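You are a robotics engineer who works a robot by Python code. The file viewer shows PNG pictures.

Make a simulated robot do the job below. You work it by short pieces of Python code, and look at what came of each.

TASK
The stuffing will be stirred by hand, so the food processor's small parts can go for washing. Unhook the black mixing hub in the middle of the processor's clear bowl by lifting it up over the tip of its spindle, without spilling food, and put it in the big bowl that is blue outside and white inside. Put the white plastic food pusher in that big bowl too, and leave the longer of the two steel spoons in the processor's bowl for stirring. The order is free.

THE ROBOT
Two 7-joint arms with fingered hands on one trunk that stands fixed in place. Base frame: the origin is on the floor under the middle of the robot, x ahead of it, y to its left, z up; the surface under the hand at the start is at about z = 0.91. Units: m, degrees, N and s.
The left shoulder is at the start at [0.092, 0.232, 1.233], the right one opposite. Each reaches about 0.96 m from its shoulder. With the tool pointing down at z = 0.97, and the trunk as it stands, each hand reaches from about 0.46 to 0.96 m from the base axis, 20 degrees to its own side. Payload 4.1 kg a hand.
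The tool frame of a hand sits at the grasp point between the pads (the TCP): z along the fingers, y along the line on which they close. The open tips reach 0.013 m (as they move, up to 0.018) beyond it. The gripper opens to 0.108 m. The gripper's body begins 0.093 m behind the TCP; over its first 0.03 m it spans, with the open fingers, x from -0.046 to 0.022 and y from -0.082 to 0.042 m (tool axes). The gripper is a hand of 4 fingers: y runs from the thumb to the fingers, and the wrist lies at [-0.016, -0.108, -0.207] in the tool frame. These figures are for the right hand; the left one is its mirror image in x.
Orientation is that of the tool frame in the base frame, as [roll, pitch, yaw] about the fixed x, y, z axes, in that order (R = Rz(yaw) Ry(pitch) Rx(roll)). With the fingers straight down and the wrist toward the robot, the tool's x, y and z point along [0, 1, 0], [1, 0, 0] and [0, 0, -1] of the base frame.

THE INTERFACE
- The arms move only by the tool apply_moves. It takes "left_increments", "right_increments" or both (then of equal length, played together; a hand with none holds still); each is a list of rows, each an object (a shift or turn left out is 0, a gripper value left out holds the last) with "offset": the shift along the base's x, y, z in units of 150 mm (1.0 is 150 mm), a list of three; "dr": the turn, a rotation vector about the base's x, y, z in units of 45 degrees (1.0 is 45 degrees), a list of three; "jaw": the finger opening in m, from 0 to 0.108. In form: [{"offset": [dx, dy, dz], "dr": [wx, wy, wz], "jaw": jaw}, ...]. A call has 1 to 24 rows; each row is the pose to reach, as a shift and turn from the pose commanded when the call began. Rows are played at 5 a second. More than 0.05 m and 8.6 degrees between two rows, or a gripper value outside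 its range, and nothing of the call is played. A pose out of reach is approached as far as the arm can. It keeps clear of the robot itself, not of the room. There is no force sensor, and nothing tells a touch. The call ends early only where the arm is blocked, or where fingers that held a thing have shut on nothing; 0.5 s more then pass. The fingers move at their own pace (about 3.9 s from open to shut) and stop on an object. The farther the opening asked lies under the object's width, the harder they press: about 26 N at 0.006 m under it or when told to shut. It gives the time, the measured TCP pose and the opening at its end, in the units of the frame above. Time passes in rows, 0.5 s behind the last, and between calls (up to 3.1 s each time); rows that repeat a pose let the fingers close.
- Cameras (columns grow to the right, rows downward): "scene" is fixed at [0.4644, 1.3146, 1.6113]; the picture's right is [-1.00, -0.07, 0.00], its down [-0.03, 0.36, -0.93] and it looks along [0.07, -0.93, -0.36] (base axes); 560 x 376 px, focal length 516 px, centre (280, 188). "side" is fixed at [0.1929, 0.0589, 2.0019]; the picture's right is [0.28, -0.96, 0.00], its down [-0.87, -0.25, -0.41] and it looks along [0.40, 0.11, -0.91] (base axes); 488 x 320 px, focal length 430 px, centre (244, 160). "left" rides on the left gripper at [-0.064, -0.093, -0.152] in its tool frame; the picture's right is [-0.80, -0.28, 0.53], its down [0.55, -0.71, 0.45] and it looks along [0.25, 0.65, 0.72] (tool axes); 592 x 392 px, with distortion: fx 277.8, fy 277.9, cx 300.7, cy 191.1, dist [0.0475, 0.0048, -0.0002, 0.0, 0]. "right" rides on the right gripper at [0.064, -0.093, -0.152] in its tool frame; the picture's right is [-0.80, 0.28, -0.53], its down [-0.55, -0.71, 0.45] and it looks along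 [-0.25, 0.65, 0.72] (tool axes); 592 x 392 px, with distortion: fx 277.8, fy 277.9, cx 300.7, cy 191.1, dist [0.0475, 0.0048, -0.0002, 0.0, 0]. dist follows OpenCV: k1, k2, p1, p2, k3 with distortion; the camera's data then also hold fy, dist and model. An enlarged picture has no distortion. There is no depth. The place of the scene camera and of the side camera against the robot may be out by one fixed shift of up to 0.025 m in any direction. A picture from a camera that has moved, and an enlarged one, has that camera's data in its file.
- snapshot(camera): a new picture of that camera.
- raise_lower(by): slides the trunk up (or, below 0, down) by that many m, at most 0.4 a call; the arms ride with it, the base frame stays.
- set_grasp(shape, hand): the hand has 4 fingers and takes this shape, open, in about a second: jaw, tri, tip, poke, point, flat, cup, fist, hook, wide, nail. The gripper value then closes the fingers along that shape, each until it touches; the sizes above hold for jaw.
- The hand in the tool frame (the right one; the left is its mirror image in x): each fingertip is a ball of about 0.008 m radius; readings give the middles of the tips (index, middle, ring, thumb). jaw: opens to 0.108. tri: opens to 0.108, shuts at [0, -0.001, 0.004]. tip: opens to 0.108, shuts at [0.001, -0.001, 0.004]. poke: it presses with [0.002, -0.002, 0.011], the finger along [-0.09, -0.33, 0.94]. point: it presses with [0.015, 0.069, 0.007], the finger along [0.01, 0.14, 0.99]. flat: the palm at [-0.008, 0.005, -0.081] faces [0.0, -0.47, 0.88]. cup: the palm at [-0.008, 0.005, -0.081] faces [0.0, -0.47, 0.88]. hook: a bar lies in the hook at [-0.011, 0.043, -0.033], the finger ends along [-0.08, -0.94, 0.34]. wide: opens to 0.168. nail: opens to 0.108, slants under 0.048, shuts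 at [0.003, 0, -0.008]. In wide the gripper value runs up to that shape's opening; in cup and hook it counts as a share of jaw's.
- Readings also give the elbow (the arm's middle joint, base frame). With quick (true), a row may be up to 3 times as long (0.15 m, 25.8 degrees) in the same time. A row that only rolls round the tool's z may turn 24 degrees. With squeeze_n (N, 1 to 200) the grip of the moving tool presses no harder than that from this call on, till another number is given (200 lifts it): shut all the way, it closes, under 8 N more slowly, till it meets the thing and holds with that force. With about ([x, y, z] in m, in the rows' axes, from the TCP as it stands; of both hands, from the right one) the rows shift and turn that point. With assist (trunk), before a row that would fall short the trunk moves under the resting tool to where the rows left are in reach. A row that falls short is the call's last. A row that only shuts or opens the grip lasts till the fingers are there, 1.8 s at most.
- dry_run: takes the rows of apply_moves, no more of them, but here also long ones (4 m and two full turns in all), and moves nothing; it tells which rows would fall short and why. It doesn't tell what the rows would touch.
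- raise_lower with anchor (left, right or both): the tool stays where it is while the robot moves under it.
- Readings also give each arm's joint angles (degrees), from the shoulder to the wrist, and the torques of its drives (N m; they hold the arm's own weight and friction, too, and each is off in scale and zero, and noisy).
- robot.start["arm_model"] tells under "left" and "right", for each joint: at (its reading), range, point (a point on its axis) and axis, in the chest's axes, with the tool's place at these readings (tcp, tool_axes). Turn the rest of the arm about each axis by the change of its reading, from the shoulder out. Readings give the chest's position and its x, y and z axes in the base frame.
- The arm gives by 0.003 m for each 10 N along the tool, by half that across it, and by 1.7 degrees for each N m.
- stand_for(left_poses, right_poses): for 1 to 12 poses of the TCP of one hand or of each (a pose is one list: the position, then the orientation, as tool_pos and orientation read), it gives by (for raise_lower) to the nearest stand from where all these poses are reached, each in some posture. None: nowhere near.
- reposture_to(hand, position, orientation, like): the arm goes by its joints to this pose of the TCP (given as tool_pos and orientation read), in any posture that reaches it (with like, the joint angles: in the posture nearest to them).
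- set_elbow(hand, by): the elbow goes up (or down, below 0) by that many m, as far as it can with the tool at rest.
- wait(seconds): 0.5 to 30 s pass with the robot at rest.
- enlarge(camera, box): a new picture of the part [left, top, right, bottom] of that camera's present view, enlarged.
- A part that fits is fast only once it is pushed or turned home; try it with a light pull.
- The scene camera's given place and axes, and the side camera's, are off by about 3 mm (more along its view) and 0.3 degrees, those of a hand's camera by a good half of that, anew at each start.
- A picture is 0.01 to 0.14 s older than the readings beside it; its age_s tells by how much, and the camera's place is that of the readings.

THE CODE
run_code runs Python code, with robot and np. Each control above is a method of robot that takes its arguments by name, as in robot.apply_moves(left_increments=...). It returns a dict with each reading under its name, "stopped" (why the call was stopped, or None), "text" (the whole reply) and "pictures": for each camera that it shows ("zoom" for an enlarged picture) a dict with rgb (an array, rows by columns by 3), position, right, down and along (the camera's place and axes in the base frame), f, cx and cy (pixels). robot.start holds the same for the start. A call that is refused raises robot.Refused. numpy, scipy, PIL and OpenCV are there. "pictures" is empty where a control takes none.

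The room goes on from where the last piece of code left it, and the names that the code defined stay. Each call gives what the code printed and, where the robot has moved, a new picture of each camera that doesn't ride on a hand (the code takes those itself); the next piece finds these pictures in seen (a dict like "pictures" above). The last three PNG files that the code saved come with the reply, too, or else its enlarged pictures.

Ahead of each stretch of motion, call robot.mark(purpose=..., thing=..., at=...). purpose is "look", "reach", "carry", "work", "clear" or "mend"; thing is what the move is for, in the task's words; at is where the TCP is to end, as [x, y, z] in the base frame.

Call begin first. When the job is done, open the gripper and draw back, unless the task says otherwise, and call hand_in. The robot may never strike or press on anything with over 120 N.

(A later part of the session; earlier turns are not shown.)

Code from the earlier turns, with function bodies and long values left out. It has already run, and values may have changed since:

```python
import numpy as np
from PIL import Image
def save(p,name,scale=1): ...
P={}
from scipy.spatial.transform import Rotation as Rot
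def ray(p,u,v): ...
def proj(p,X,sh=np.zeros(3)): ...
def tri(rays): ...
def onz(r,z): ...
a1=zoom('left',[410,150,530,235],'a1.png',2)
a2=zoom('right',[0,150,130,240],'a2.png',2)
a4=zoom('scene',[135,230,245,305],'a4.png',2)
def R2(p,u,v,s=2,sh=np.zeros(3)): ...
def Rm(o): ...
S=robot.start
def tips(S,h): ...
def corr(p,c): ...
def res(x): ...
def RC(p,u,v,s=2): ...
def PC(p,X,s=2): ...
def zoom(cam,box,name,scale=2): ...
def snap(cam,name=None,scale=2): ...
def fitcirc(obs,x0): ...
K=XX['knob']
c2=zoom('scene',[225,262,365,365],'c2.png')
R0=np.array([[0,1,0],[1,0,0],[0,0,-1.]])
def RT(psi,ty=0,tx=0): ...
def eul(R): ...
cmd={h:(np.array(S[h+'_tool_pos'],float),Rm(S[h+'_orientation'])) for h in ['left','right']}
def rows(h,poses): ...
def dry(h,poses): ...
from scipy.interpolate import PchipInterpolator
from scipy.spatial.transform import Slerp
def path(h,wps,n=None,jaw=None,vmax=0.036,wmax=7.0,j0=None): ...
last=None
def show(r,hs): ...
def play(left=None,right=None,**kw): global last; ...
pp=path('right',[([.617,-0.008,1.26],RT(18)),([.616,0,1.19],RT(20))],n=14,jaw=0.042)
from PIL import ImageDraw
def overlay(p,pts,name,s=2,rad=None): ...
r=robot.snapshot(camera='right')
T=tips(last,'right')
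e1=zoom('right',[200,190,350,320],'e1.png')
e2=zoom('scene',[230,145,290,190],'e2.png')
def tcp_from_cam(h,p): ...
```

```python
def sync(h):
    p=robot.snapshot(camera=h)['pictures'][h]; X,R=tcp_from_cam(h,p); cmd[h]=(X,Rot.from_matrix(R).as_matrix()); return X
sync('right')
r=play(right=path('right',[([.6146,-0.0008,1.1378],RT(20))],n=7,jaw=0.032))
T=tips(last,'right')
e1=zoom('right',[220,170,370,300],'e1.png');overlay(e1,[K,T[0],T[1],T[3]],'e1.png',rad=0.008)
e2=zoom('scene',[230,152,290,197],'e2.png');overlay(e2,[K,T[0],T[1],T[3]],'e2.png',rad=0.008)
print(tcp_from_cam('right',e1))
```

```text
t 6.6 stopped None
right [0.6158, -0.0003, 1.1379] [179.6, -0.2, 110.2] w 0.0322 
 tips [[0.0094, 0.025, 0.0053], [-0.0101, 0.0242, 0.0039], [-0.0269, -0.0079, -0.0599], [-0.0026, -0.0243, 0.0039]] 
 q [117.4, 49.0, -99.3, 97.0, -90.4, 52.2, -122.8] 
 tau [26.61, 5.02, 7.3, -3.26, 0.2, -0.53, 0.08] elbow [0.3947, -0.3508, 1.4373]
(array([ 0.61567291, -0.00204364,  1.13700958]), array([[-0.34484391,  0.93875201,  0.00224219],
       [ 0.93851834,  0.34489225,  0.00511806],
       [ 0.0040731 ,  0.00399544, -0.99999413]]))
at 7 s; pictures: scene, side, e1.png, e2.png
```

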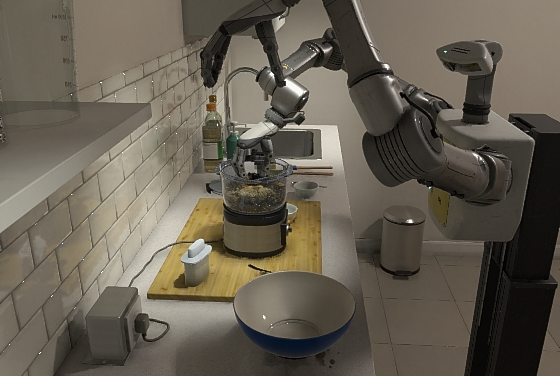

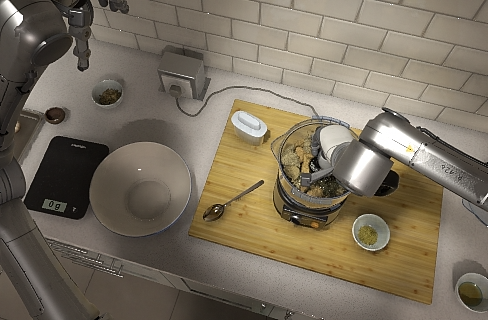

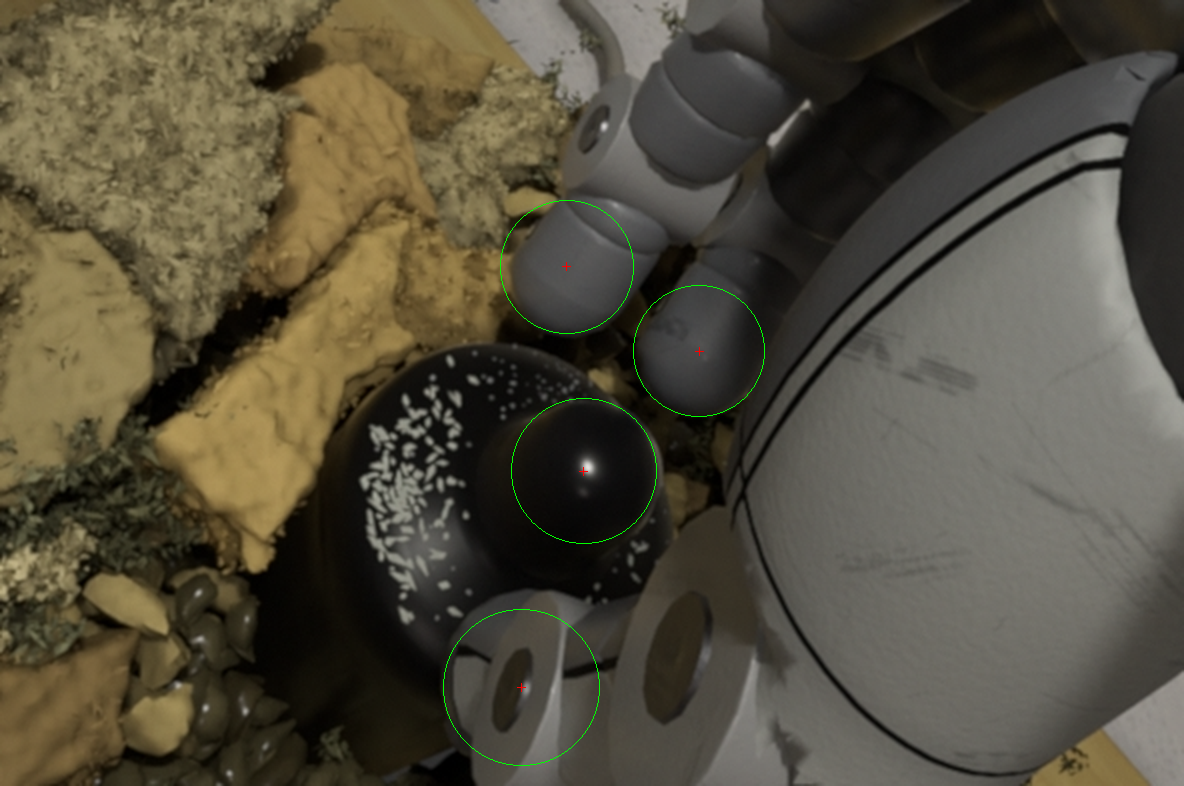

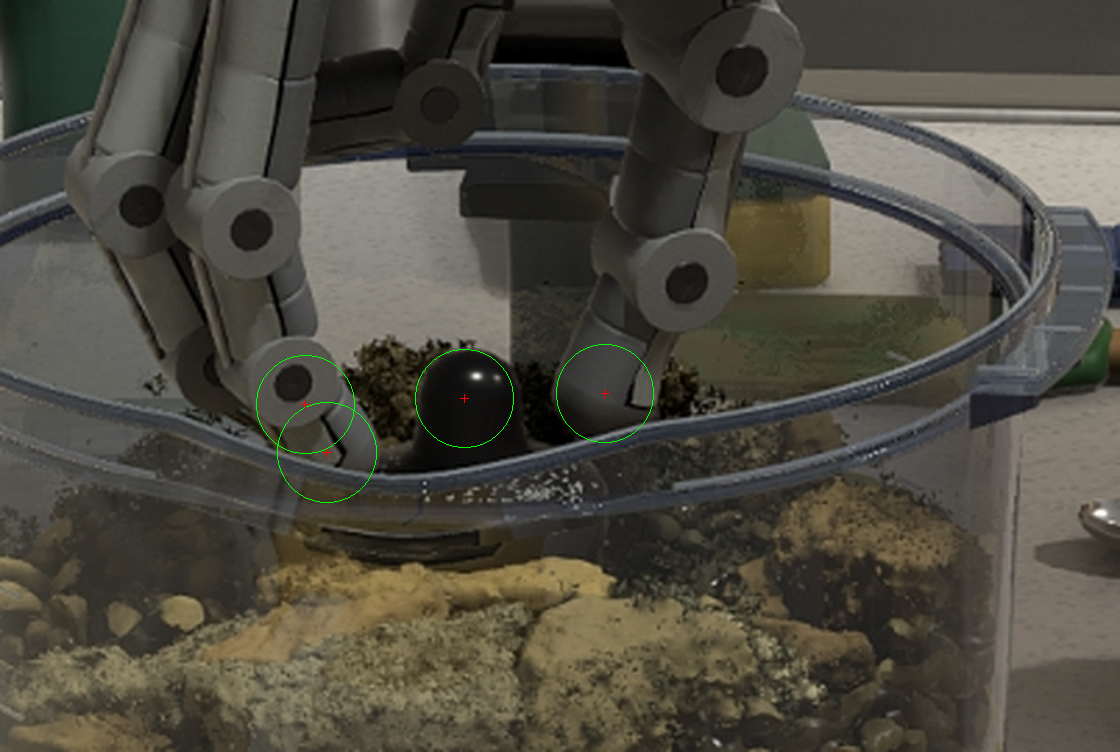

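```python
p0,Ra=cmd['right']
r=play(right=[(p0,Ra,0.0)],squeeze_n=14)
T=tips(last,'right')
e1=zoom('right',[220,170,370,300],'e1.png');overlay(e1,[K,T[0],T[1],T[3]],'e1.png',rad=0.008)
e2=zoom('scene',[230,152,290,197],'e2.png')
print(tcp_from_cam('right',e1))
```

```text
t 8.7 stopped None
right [0.6159, -0.0003, 1.1379] [179.6, -0.2, 110.2] w 0.0081 
 tips [[0.0092, 0.0074, 0.0044], [-0.0089, 0.0095, 0.0039], [-0.0263, -0.0079, -0.0661], [0.0004, -0.0161, 0.0031]] 
 q [117.4, 49.0, -99.4, 97.0, -90.4, 52.2, -122.8] 
 tau [26.84, 5.31, 7.53, -3.68, 0.38, -0.42, 0.06] elbow [0.3947, -0.3508, 1.4373]
(array([ 0.61569256, -0.00207642,  1.13702742]), array([[-0.34462921,  0.9387327 ,  0.00247353],
       [ 0.9385928 ,  0.34466325,  0.00507309],
       [ 0.00388869,  0.00411701, -1.00002894]]))
at 9 s; pictures: scene, side, e1.png, e2.png
```

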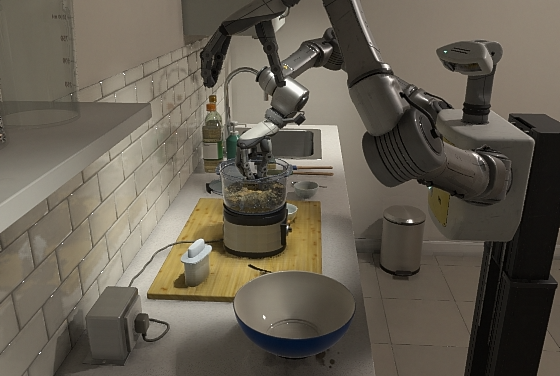

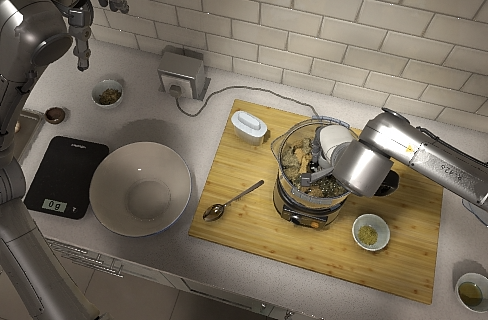

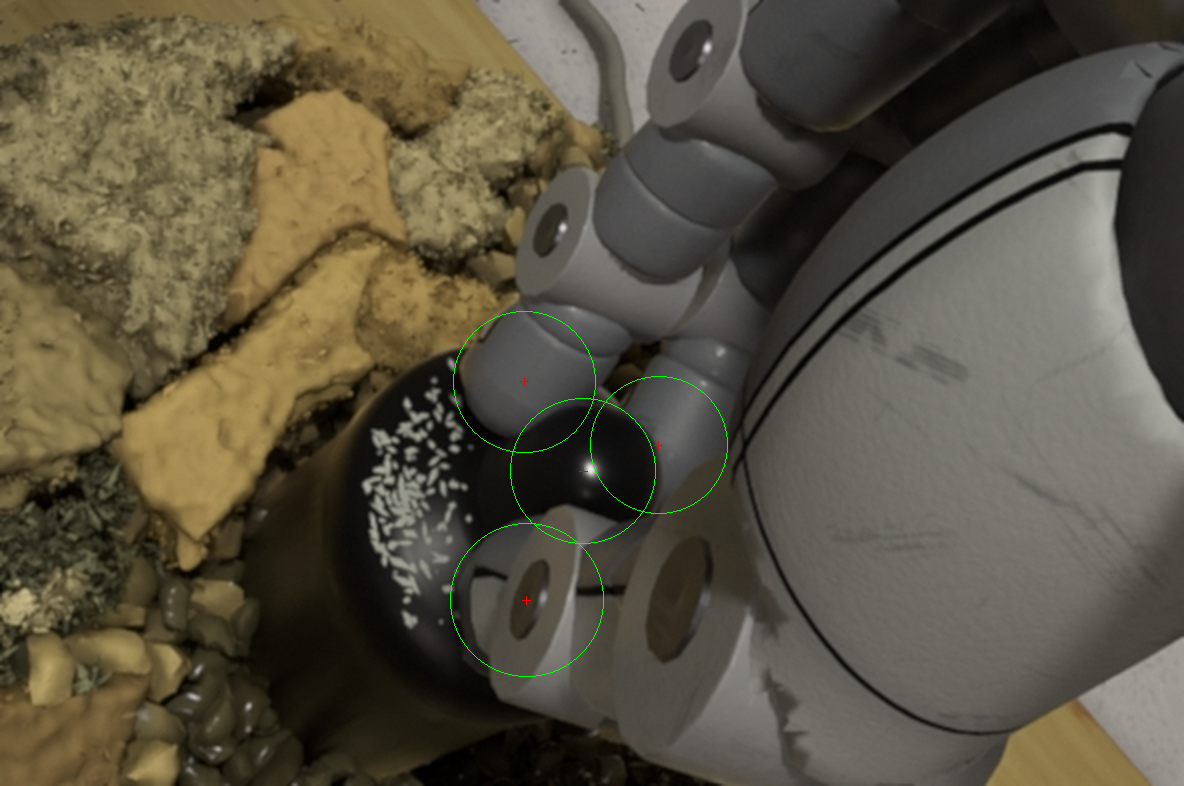

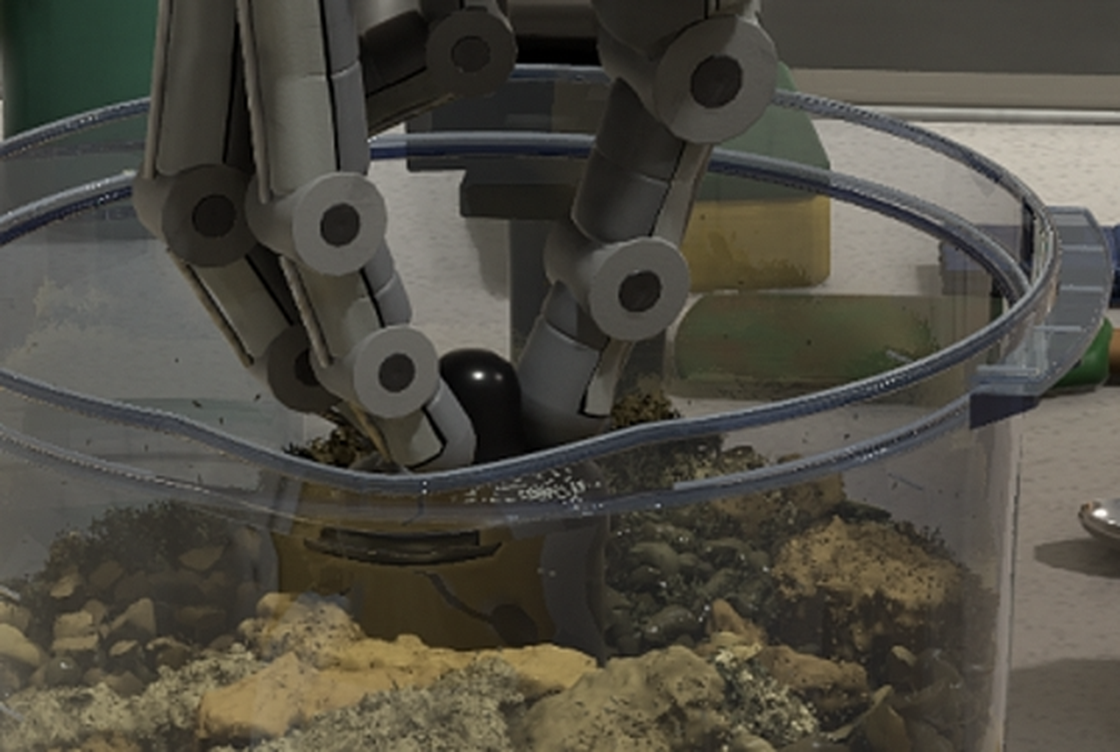

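```python
d1=snap('right','d1.png');d2=zoom('scene',[190,140,330,265],'d2.png');d3=zoom('side',[250,100,400,240],'d3.png')
```

```text
at 9 s; pictures: d1.png, d2.png, d3.png
```

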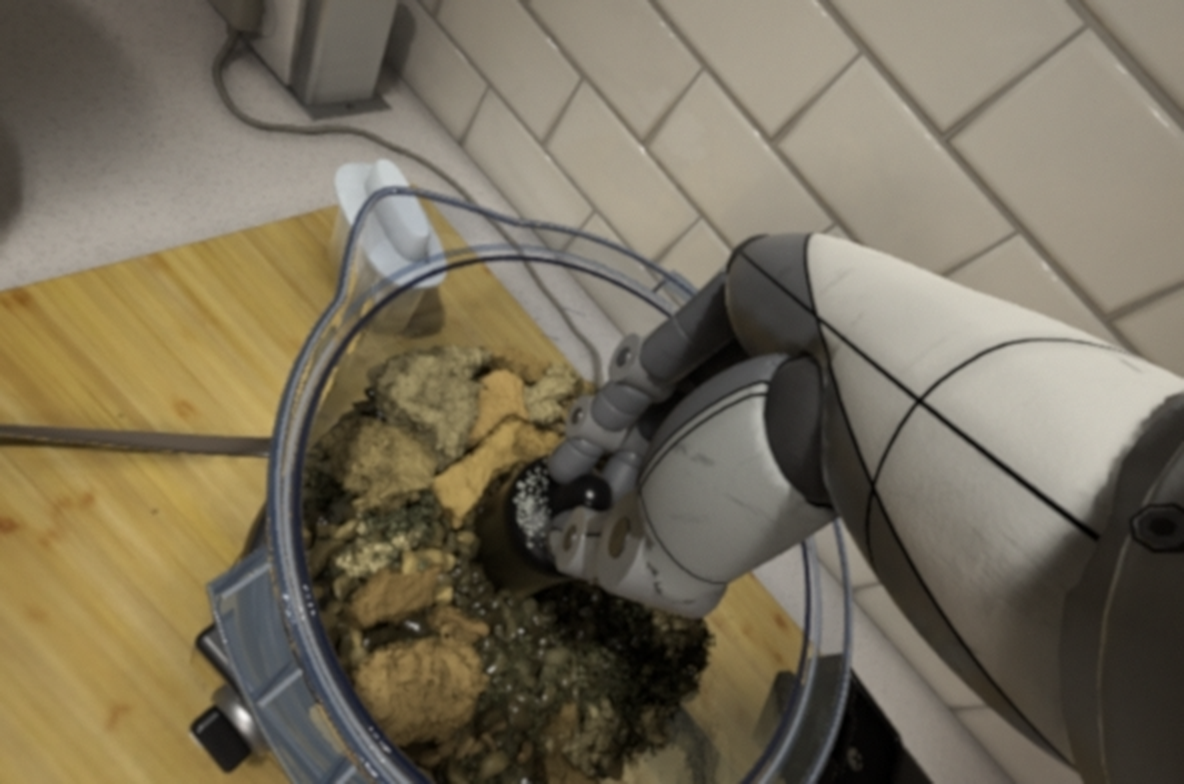

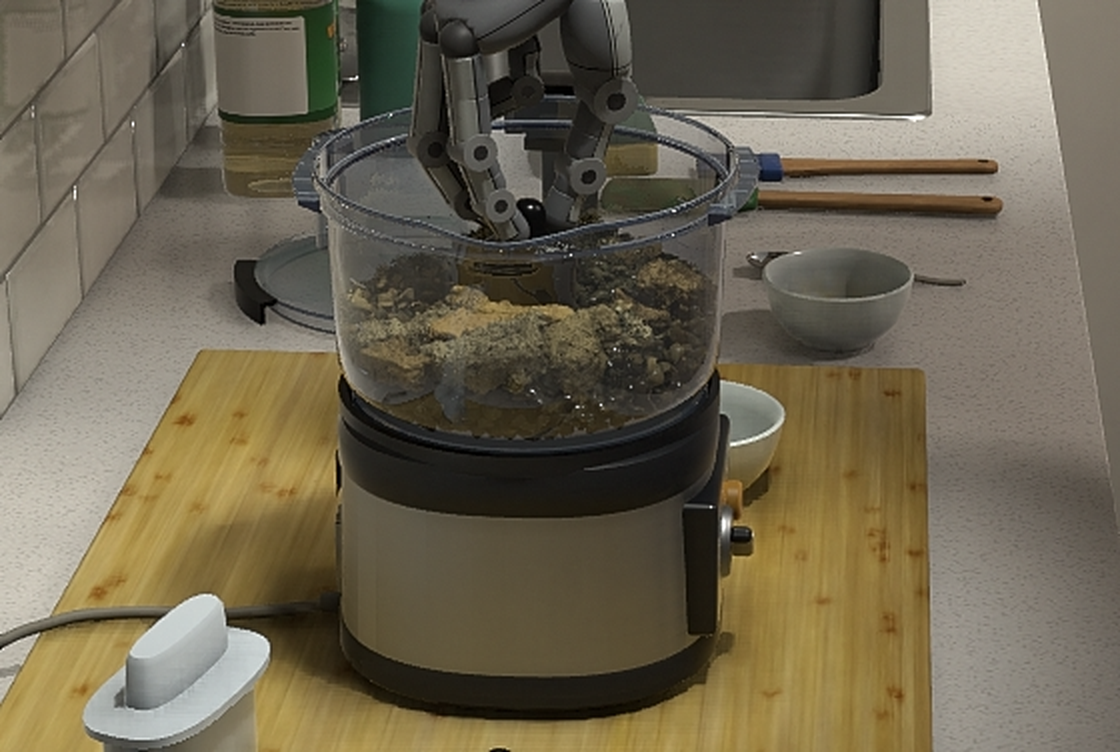

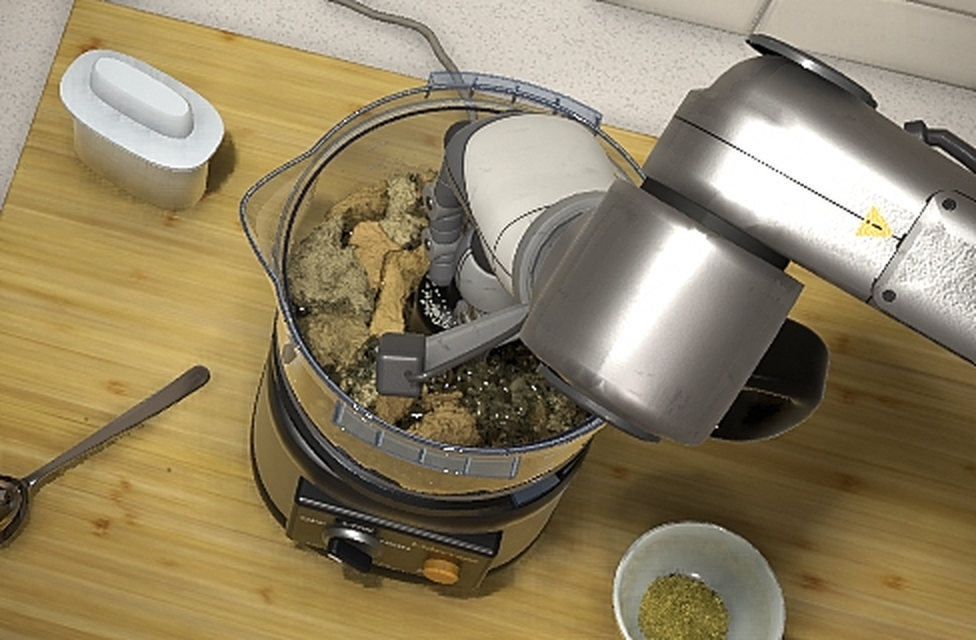

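```python
robot.mark(purpose='work',thing='black mixing hub, lifted off its spindle',at=[0.615,0.0,1.26])
p0,Ra=cmd['right']
r=play(right=path('right',[(p0+[0,0,0.05],Ra)],n=12))
d1=zoom('right',[150,170,370,350],'d1.png');d2=zoom('scene',[210,130,300,220],'d2.png');d3=zoom('side',[270,115,370,210],'d3.png')
```

```text
t 11.8 stopped None
right [0.616, 0.0009, 1.1892] [179.6, -0.2, 110.2] w 0.0073 
 tips [[0.0101, 0.0088, 0.0049], [-0.0089, 0.0095, 0.0039], [-0.0267, -0.0048, -0.0713], [-0.0001, -0.015, 0.0033]] 
 q [120.4, 50.3, -97.5, 94.0, -84.5, 55.6, -128.4] 
 tau [26.34, 5.12, 7.15, -4.57, 0.37, -0.42, 0.18] elbow [0.384, -0.3553, 1.4554]
at 12 s; pictures: scene, side, d1.png, d2.png, d3.png
```

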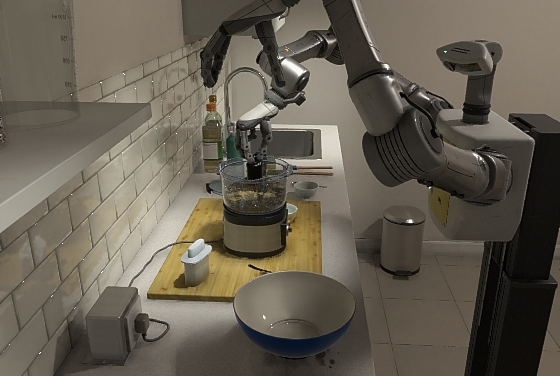

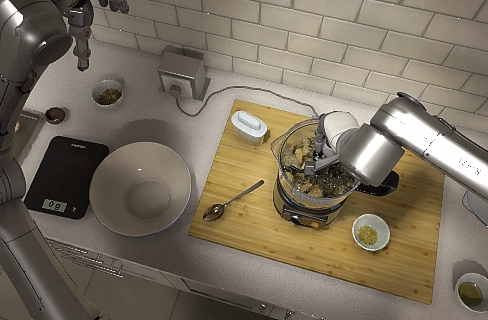

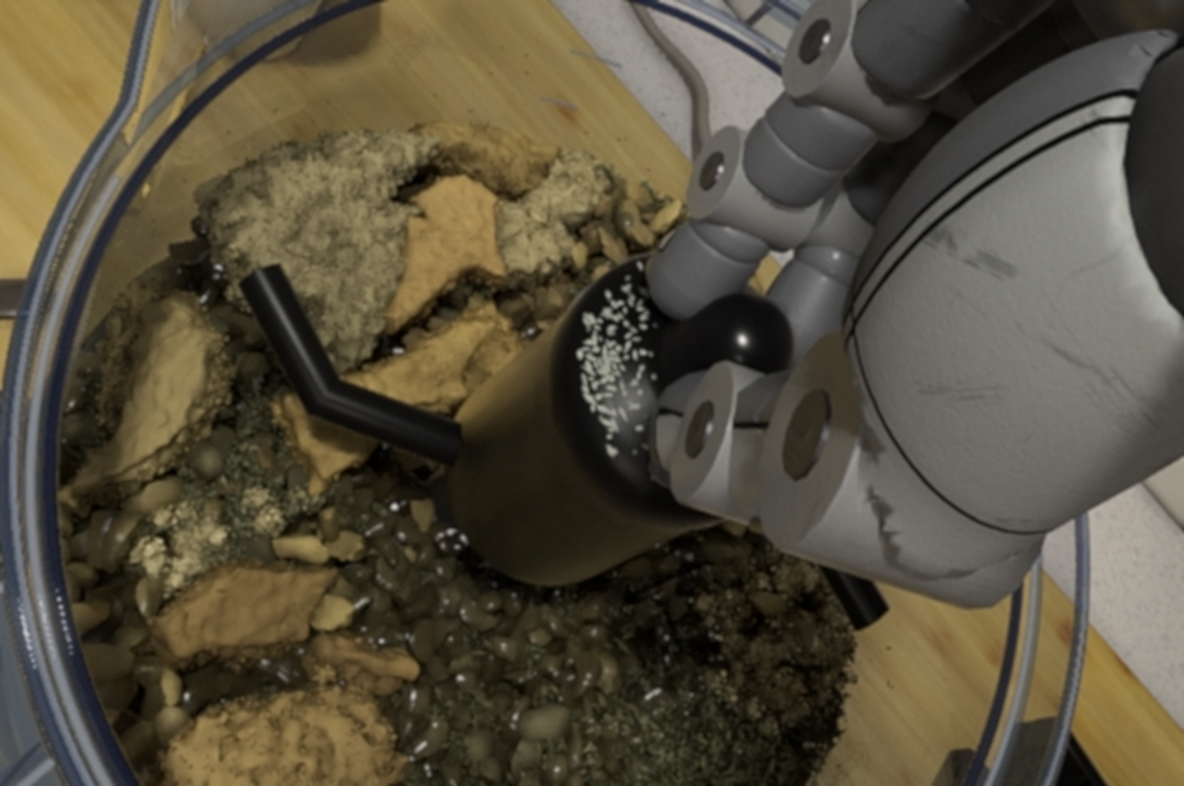

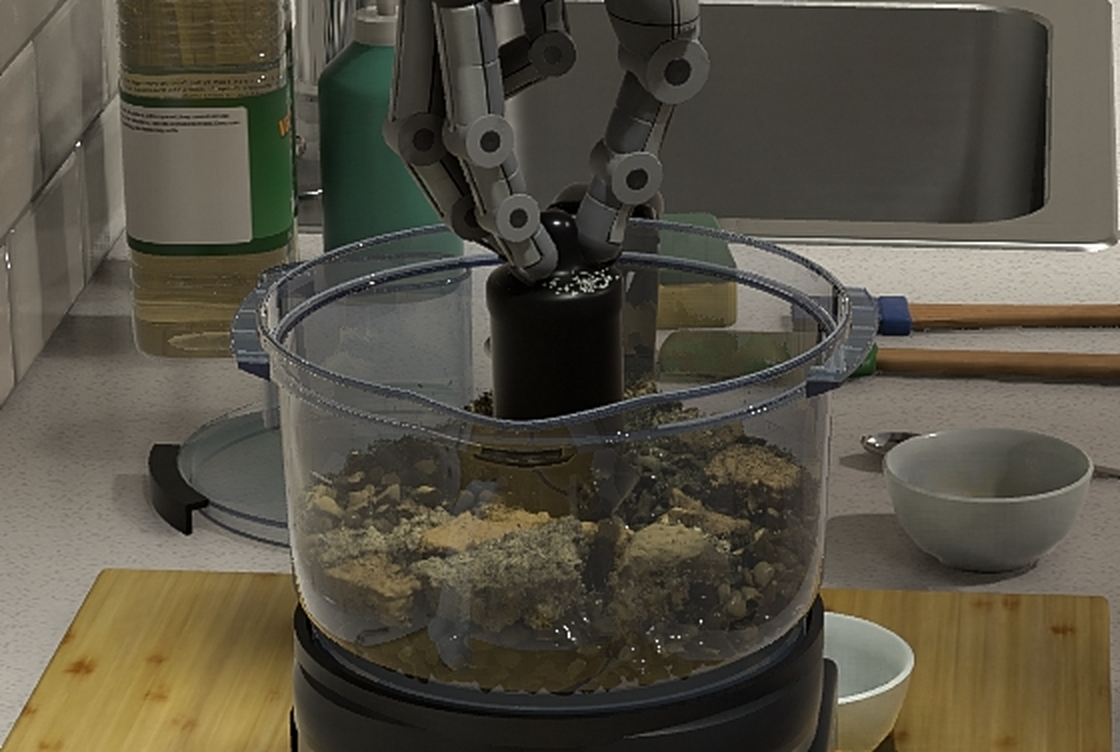

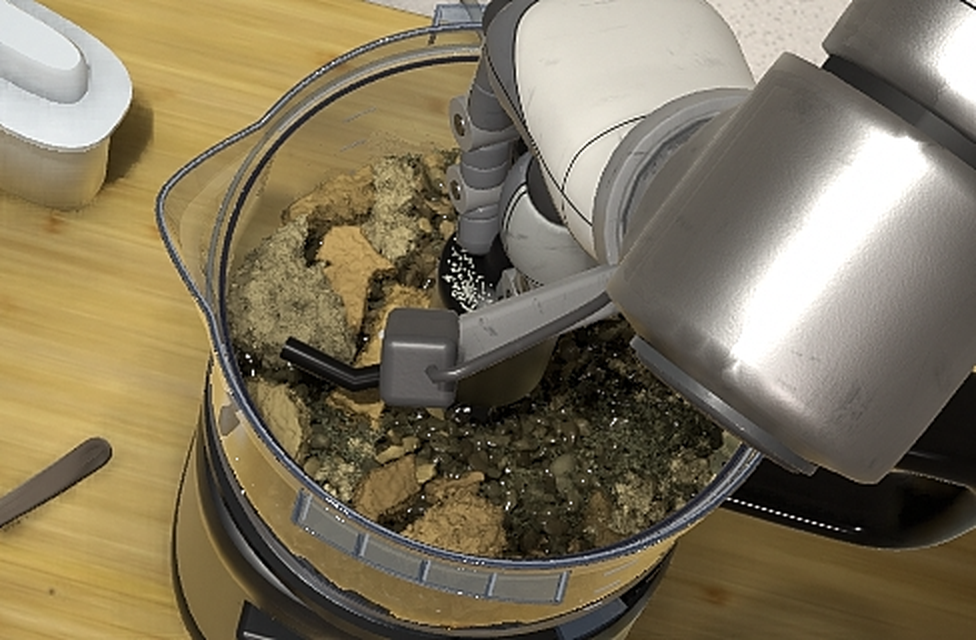

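```python
p0,Ra=cmd['right']
robot.mark(purpose='work',thing='black mixing hub, lifted off its spindle',at=[0.615,0.0,1.275])
r=play(right=path('right',[(p0+[-0.0005,-0.001,0.087],Ra)],n=12))
d1=zoom('right',[150,170,370,350],'d1.png');d2=zoom('scene',[205,110,305,215],'d2.png');d3=zoom('side',[270,100,385,205],'d3.png')
```

```text
t 14.4 stopped None
right [0.6147, -0.0001, 1.2756] [179.6, -0.3, 110.2] w 0.0075 
 tips [[0.0101, 0.0088, 0.0049], [-0.0107, 0.0095, 0.0042], [-0.0267, -0.0048, -0.0713], [0.0001, -0.0157, 0.0028]] 
 q [124.7, 51.3, -93.9, 86.8, -76.5, 63.0, -137.0] 
 tau [25.88, 3.69, 6.96, -4.47, 0.23, -0.59, 0.12] elbow [0.3621, -0.351, 1.4783]
at 14 s; pictures: scene, side, d1.png, d2.png, d3.png
```

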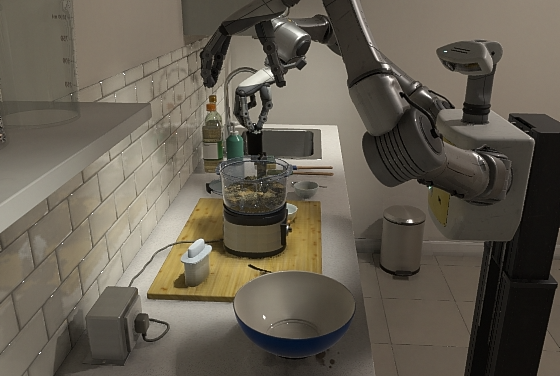

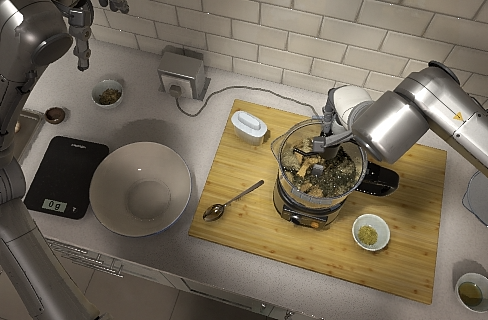

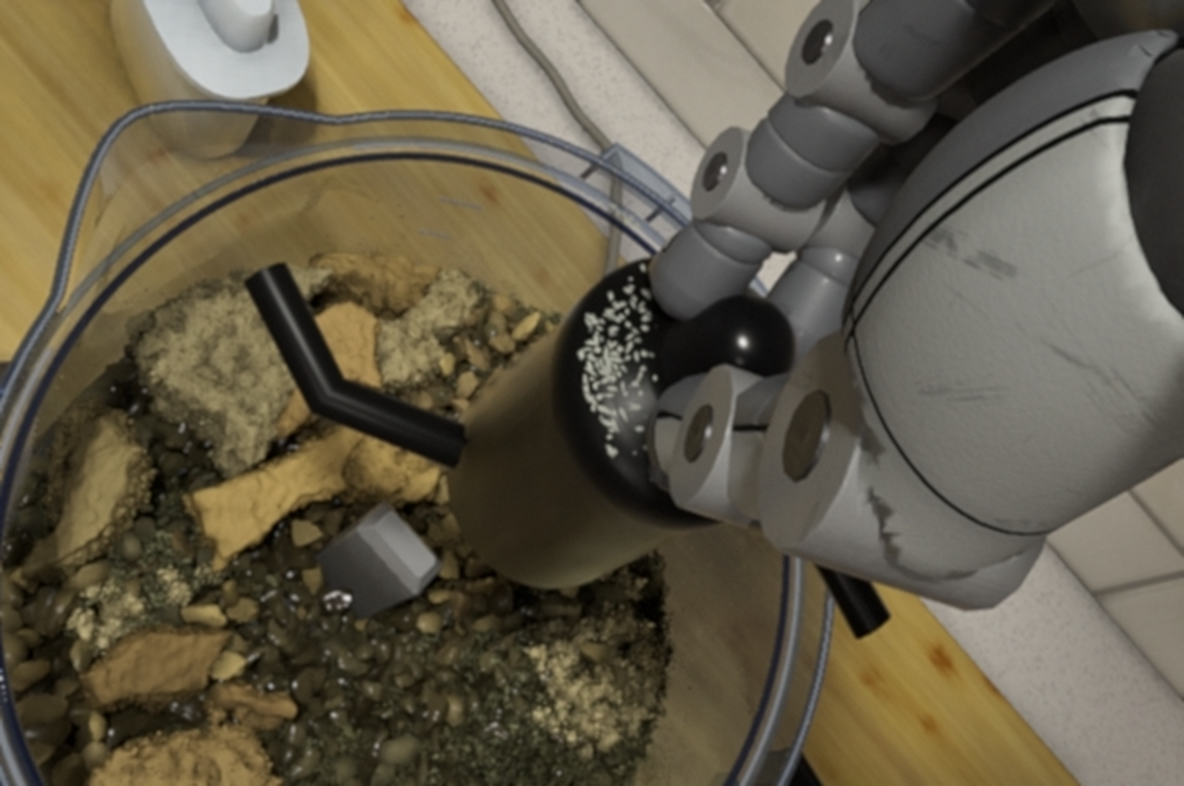

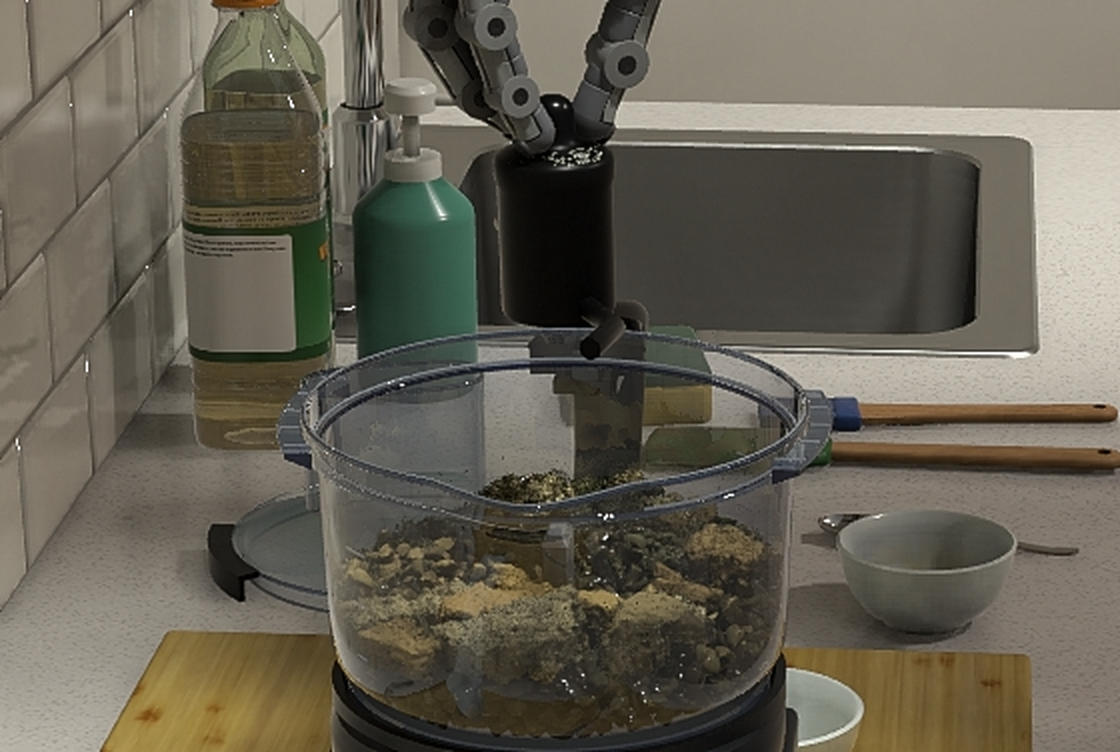

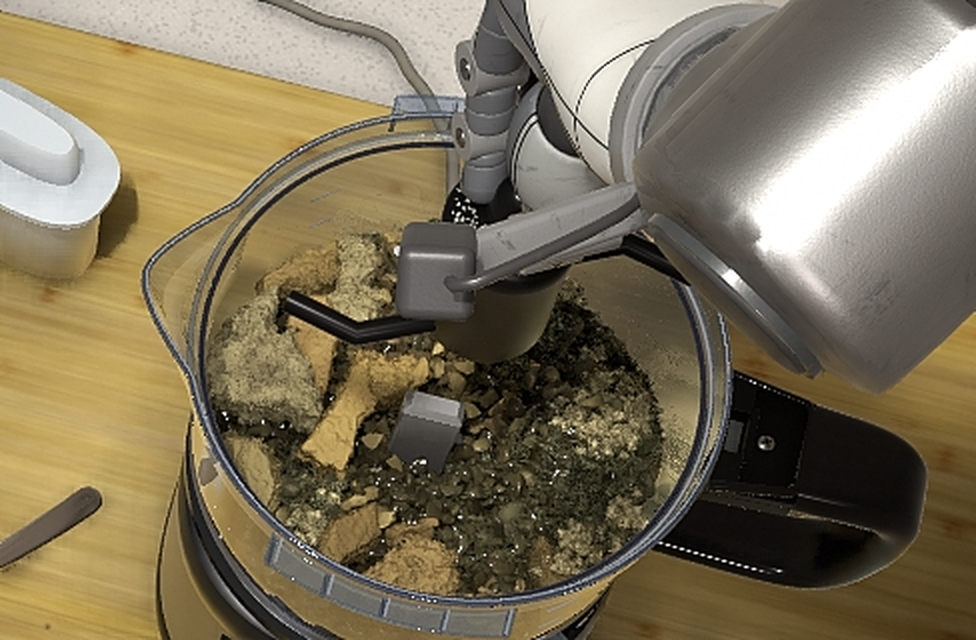

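```python
Xr,Rr=tcp_from_cam('right',d1);print(Xr)
print('tipA',tri([RC(d1,266,273),RC(d2,590,349),RC(d3,289,301)]))
print('kneeA',tri([RC(d1,326,395),RC(d2,616,324),RC(d3,356,332)]))
tA=tri([RC(d1,266,273),RC(d2,590,349),RC(d3,289,301)])[0]
for z in [tA[2],tA[2]+.01,tA[2]+.02]: print('tipB',onz(RC(d1,873,627),z),'kneeB',onz(RC(d3,630,244),z))
o,d=RC(d2,555,329);print('bottom front',o+d*(0.0215-o[1])/d[1])
o,d=RC(d2,503,308);print('bottom l',o+d*(0.0-o[1])/d[1])
o,d=RC(d2,555,94);print('top',o+d*(0.0-o[1])/d[1])
print('spindle',tri([RC(d1,408,548),RC(d2,548,530),RC(d3,435,407)]))
print('food',tri([RC(d1,190,495),RC(d3,301,455)]),tri([RC(d1,306,532),RC(d3,373,440)]),tri([RC(d1,203,614),RC(d3,364,498)]),tri([RC(d1,400,748),RC(d3,508,510)]),tri([RC(d1,205,380),RC(d3,265,375)]),tri([RC(d1,590,695),RC(d3,600,425)]))
e1=snap('left','e1.png')
e2=zoom('scene',[235,120,280,165],'e2.png')
```

```text
[ 0.61572603 -0.00240607  1.27539397]
tipA (array([0.59614133, 0.05975339, 1.20489595]), [0.0012, 0.0008, 0.0005])
kneeA (array([0.58942936, 0.03570771, 1.20702171]), [0.001, 0.0011, 0.0003])
tipB [ 0.64487721 -0.07437408  1.20489595] kneeB [ 0.64861478 -0.04578262  1.20489595]
tipB [ 0.63862877 -0.06987862  1.21489595] kneeB [ 0.64288034 -0.04450989  1.21489595]
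tipB [ 0.63238032 -0.06538315  1.22489595] kneeB [ 0.63714589 -0.04323715  1.22489595]
bottom front [0.61236745 0.0215     1.19970376]
bottom l [0.63427471 0.         1.20062463]
top [0.61348646 0.         1.28260988]
spindle (array([ 0.61769615, -0.00184064,  1.11117563]), [0.0009, 0.0015, 0.002])
food (array([0.5962719 , 0.04227975, 1.08258481]), [0.0006, 0.0006]) (array([0.61512629, 0.01625959, 1.07024668]), [0.0002, 0.0002]) (array([0.57677174, 0.01738944, 1.10362035]), [0.0014, 0.0014]) (array([ 0.59165254, -0.03713427,  1.0931601 ]), [0.0008, 0.0008]) (array([0.60584154, 0.06100092, 1.12013228]), [0.0014, 0.0014]) (array([ 0.62683357, -0.06113767,  1.11099395]), [0.0012, 0.0012])
at 14 s; pictures: e1.png, e2.png
```

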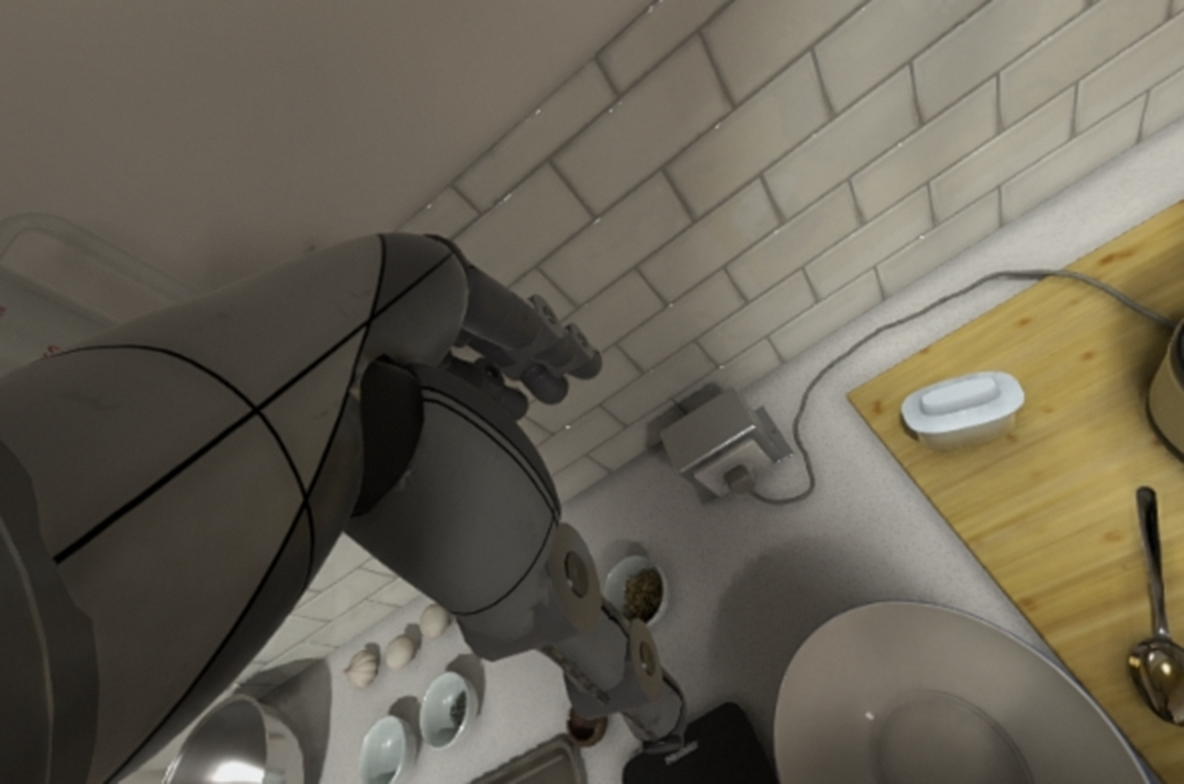

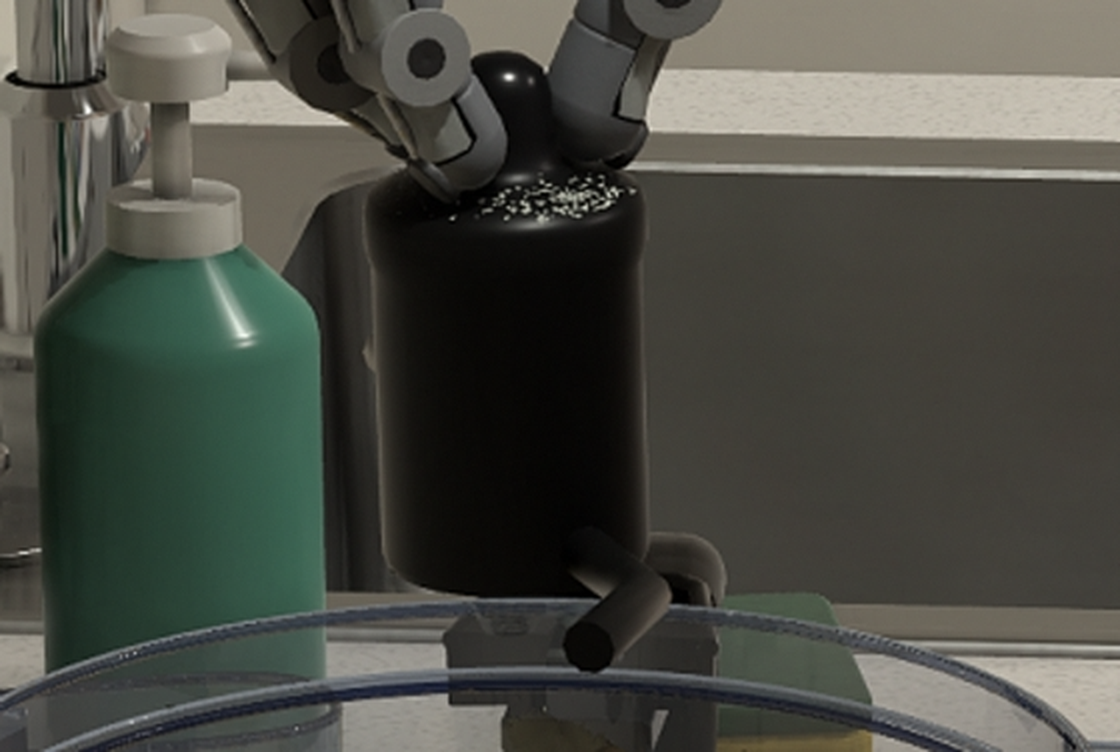

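```python
pc=np.array([0.7392,0.1949]);pa=np.radians(74.3);pu=np.array([np.cos(pa),np.sin(pa)]);pv=np.array([-pu[1],pu[0]])
for q in [(a1,540,684),(a1,600,696),(a1,720,678),(a1,860,636),(a1,915,605),(a1,930,575),(a2,500,670),(a2,580,722),(a2,640,733),(a2,700,710),(a2,738,675),(a4,517,548),(a4,560,572),(a4,620,570),(a4,700,505),(a4,754,445)]:
    X=onz(RC(*q),0.9285)[:2]-pc;print((X@pu).round(4),(X@pv).round(4),end=' | ')
print()
# bowl's outer profile from the scene silhouette
BC=np.array([0.4901,0.4006])
zs=np.arange(0.915,1.0,0.01)
sil=[(125,390),(160,470),(220,555),(300,625),(380,668),(470,692),(560,698),(700,678),(800,625),(900,540),(960,450)]
print([(round(z,3),round(min(np.linalg.norm(onz(RC(c2,*q),z)[:2]-BC) for q in sil),3)) for z in zs])
th=np.linspace(0,2*np.pi,80,endpoint=False)
def se(a,b,n=3): return np.stack([a*np.sign(np.cos(th))*abs(np.cos(th))**(2/n),b*np.sign(np.sin(th))*abs(np.sin(th))**(2/n)],1)
def r2(a): return np.array([[np.cos(a),-np.sin(a)],[np.sin(a),np.cos(a)]])
armA=np.vstack([np.linspace([0,0],[-0.024,0.038],8),np.linspace([-0.024,0.038],[-0.018,0.0625],6)]);armB=-armA
from matplotlib.path import Path as MP
def clear(x,v=False):
    h=x[:2];Pp=se(0.041,0.020)@r2(x[4]).T+x[2:4]
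    def dist(Q):
        d=np.linalg.norm(Q[:,None]-Pp[None],axis=2).min(1); return np.where(MP(Pp).contains_points(Q),-d,d).min()
    c=[0.055-np.linalg.norm(h)-0.0215,0.056-np.linalg.norm(armA+h,axis=1).max(),0.078-np.linalg.norm(armB+h,axis=1).max(),0.055-np.linalg.norm(Pp,axis=1).max(),dist(h[None])-0.0228,dist(armA+h)-0.004,dist(armB+h)-0.004]
    return np.round(c,4) if v else -min(c)
from scipy.optimize import differential_evolution as de
for sd in range(3):
    s=de(clear,[(-.04,.04)]*4+[(0,np.pi)],seed=sd,maxiter=120,polish=False);print(s.x[:4].round(4),np.degrees(s.x[4]).round(),clear(s.x,True))
```

```text
0.0416 0.0094 | 0.0307 0.0161 | 0.0059 0.0193 | -0.0237 0.018 | -0.0364 0.0141 | -0.0418 0.0081 | -0.0134 0.0193 | -0.0317 0.0162 | -0.0404 0.0101 | -0.0429 -0.0006 | -0.0408 -0.0104 | 0.0374 -0.0149 | 0.0435 0.0004 | 0.0378 0.0138 | 0.0042 0.0182 | -0.0265 0.0177 | 
[(np.float64(0.915), np.float64(0.062)), (np.float64(0.925), np.float64(0.074)), (np.float64(0.935), np.float64(0.086)), (np.float64(0.945), np.float64(0.095)), (np.float64(0.955), np.float64(0.104)), (np.float64(0.965), np.float64(0.11)), (np.float64(0.975), np.float64(0.116)), (np.float64(0.985), np.float64(0.119)), (np.float64(0.995), np.float64(0.123))]
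Traceback (most recent call last):
  File "code21", line 15, in <module>
    from matplotlib.path import Path as MP
ModuleNotFoundError: No module named 'matplotlib'
at 14 s; pictures: none, as the robot has not moved
```

```python
SE=se(0.0432,0.019)
def clear(x,v=False):
    h=x[:2];Pp=SE@r2(x[4]).T+x[2:4]
    def dist(Q):
        d=np.linalg.norm(Q[:,None]-Pp[None],axis=2).min(1); l=(Q-x[2:4])@r2(x[4])
        return np.where(abs(l[:,0]/.0432)**3+abs(l[:,1]/.019)**3<1,-d,d).min()
    c=[0.055-np.linalg.norm(h)-0.0215,0.056-np.linalg.norm(armA+h,axis=1).max(),0.078-np.linalg.norm(armB+h,axis=1).max(),0.055-np.linalg.norm(Pp,axis=1).max(),dist(h[None])-0.0228,dist(armA+h)-0.004,dist(armB+h)-0.004]
    return np.round(c,4) if v else -min(c)
from scipy.optimize import differential_evolution as de
for sd in range(3):
    s=de(clear,[(-.04,.04)]*4+[(0,np.pi)],seed=sd,maxiter=150,polish=False);print(s.x[:4].round(4),np.degrees(s.x[4]).round(),clear(s.x,True))
```

```text
[-0.0091 -0.0143  0.0148  0.0208] 144.0 [0.0165 0.0007 0.0007 0.0007 0.0007 0.0013 0.0195]
[-0.0092 -0.0143  0.015   0.0206] 144.0 [0.0165 0.0007 0.0007 0.0007 0.0007 0.0017 0.0195]
[-0.0091 -0.0143  0.0146  0.0209] 145.0 [0.0165 0.0007 0.0007 0.0007 0.0007 0.0009 0.0195]
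at 14 s; pictures: none, as the robot has not moved
```

```python
sync('right')
hubxy=BC+r2(np.radians(45))@np.array([-0.013,-0.016]); tg=np.r_[hubxy+[0.0014,0.0014],0.994];print(tg)
robot.mark(purpose='carry',thing='black mixing hub, into the big blue bowl',at=[float(v) for v in tg])
pp=path('right',[([.545,.18,1.262],RT(42)),([.50,.35,1.14],RT(62)),([tg[0],tg[1],1.06],RT(65)),(tg,RT(65))],n=24)
for q in pp: print(q[0].round(3),end=' ')
r=play(right=pp)
d1=zoom('right',[150,170,370,350],'d1.png');d2=zoom('scene',[225,255,365,365],'d2.png');d3=zoom('side',[85,135,200,245],'d3.png')
print(tcp_from_cam('right',d1)[0])
```

```text
[0.49362132 0.3814939  0.994     ]
[ 0.615 -0.     1.275] [0.612 0.007 1.275] [0.607 0.018 1.275] [0.6   0.034 1.275] [0.592 0.054 1.274] [0.582 0.079 1.273] [0.571 0.107 1.27 ] [0.559 0.137 1.267] [0.549 0.167 1.264] [0.54  0.196 1.259] [0.531 0.226 1.247] [0.523 0.256 1.231] [0.516 0.285 1.21 ] [0.509 0.312 1.186] [0.504 0.334 1.161] [0.499 0.352 1.136] [0.496 0.369 1.107] [0.494 0.379 1.077] [0.494 0.381 1.052] [0.494 0.381 1.032] [0.494 0.381 1.015] [0.494 0.381 1.004] [0.494 0.381 0.996] [0.494 0.381 0.994] t 19.7 stopped None
right [0.4928, 0.3838, 0.9953] [179.7, -0.1, 155.2] w 0.0093 
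 tips [[0.0102, 0.0075, 0.0036], [-0.0084, 0.0087, 0.0047], [-0.0267, -0.0048, -0.0713], [0.0001, -0.0157, 0.0028]] 
 q [107.8, -3.1, -92.1, 57.6, -79.7, 38.9, -161.0] 
 tau [23.52, 9.69, 5.56, -3.13, 0.28, -0.31, -0.06] elbow [0.4206, -0.0454, 1.289]
[0.49272741 0.38217096 0.99425493]
at 20 s; pictures: scene, side, d1.png, d2.png, d3.png
```

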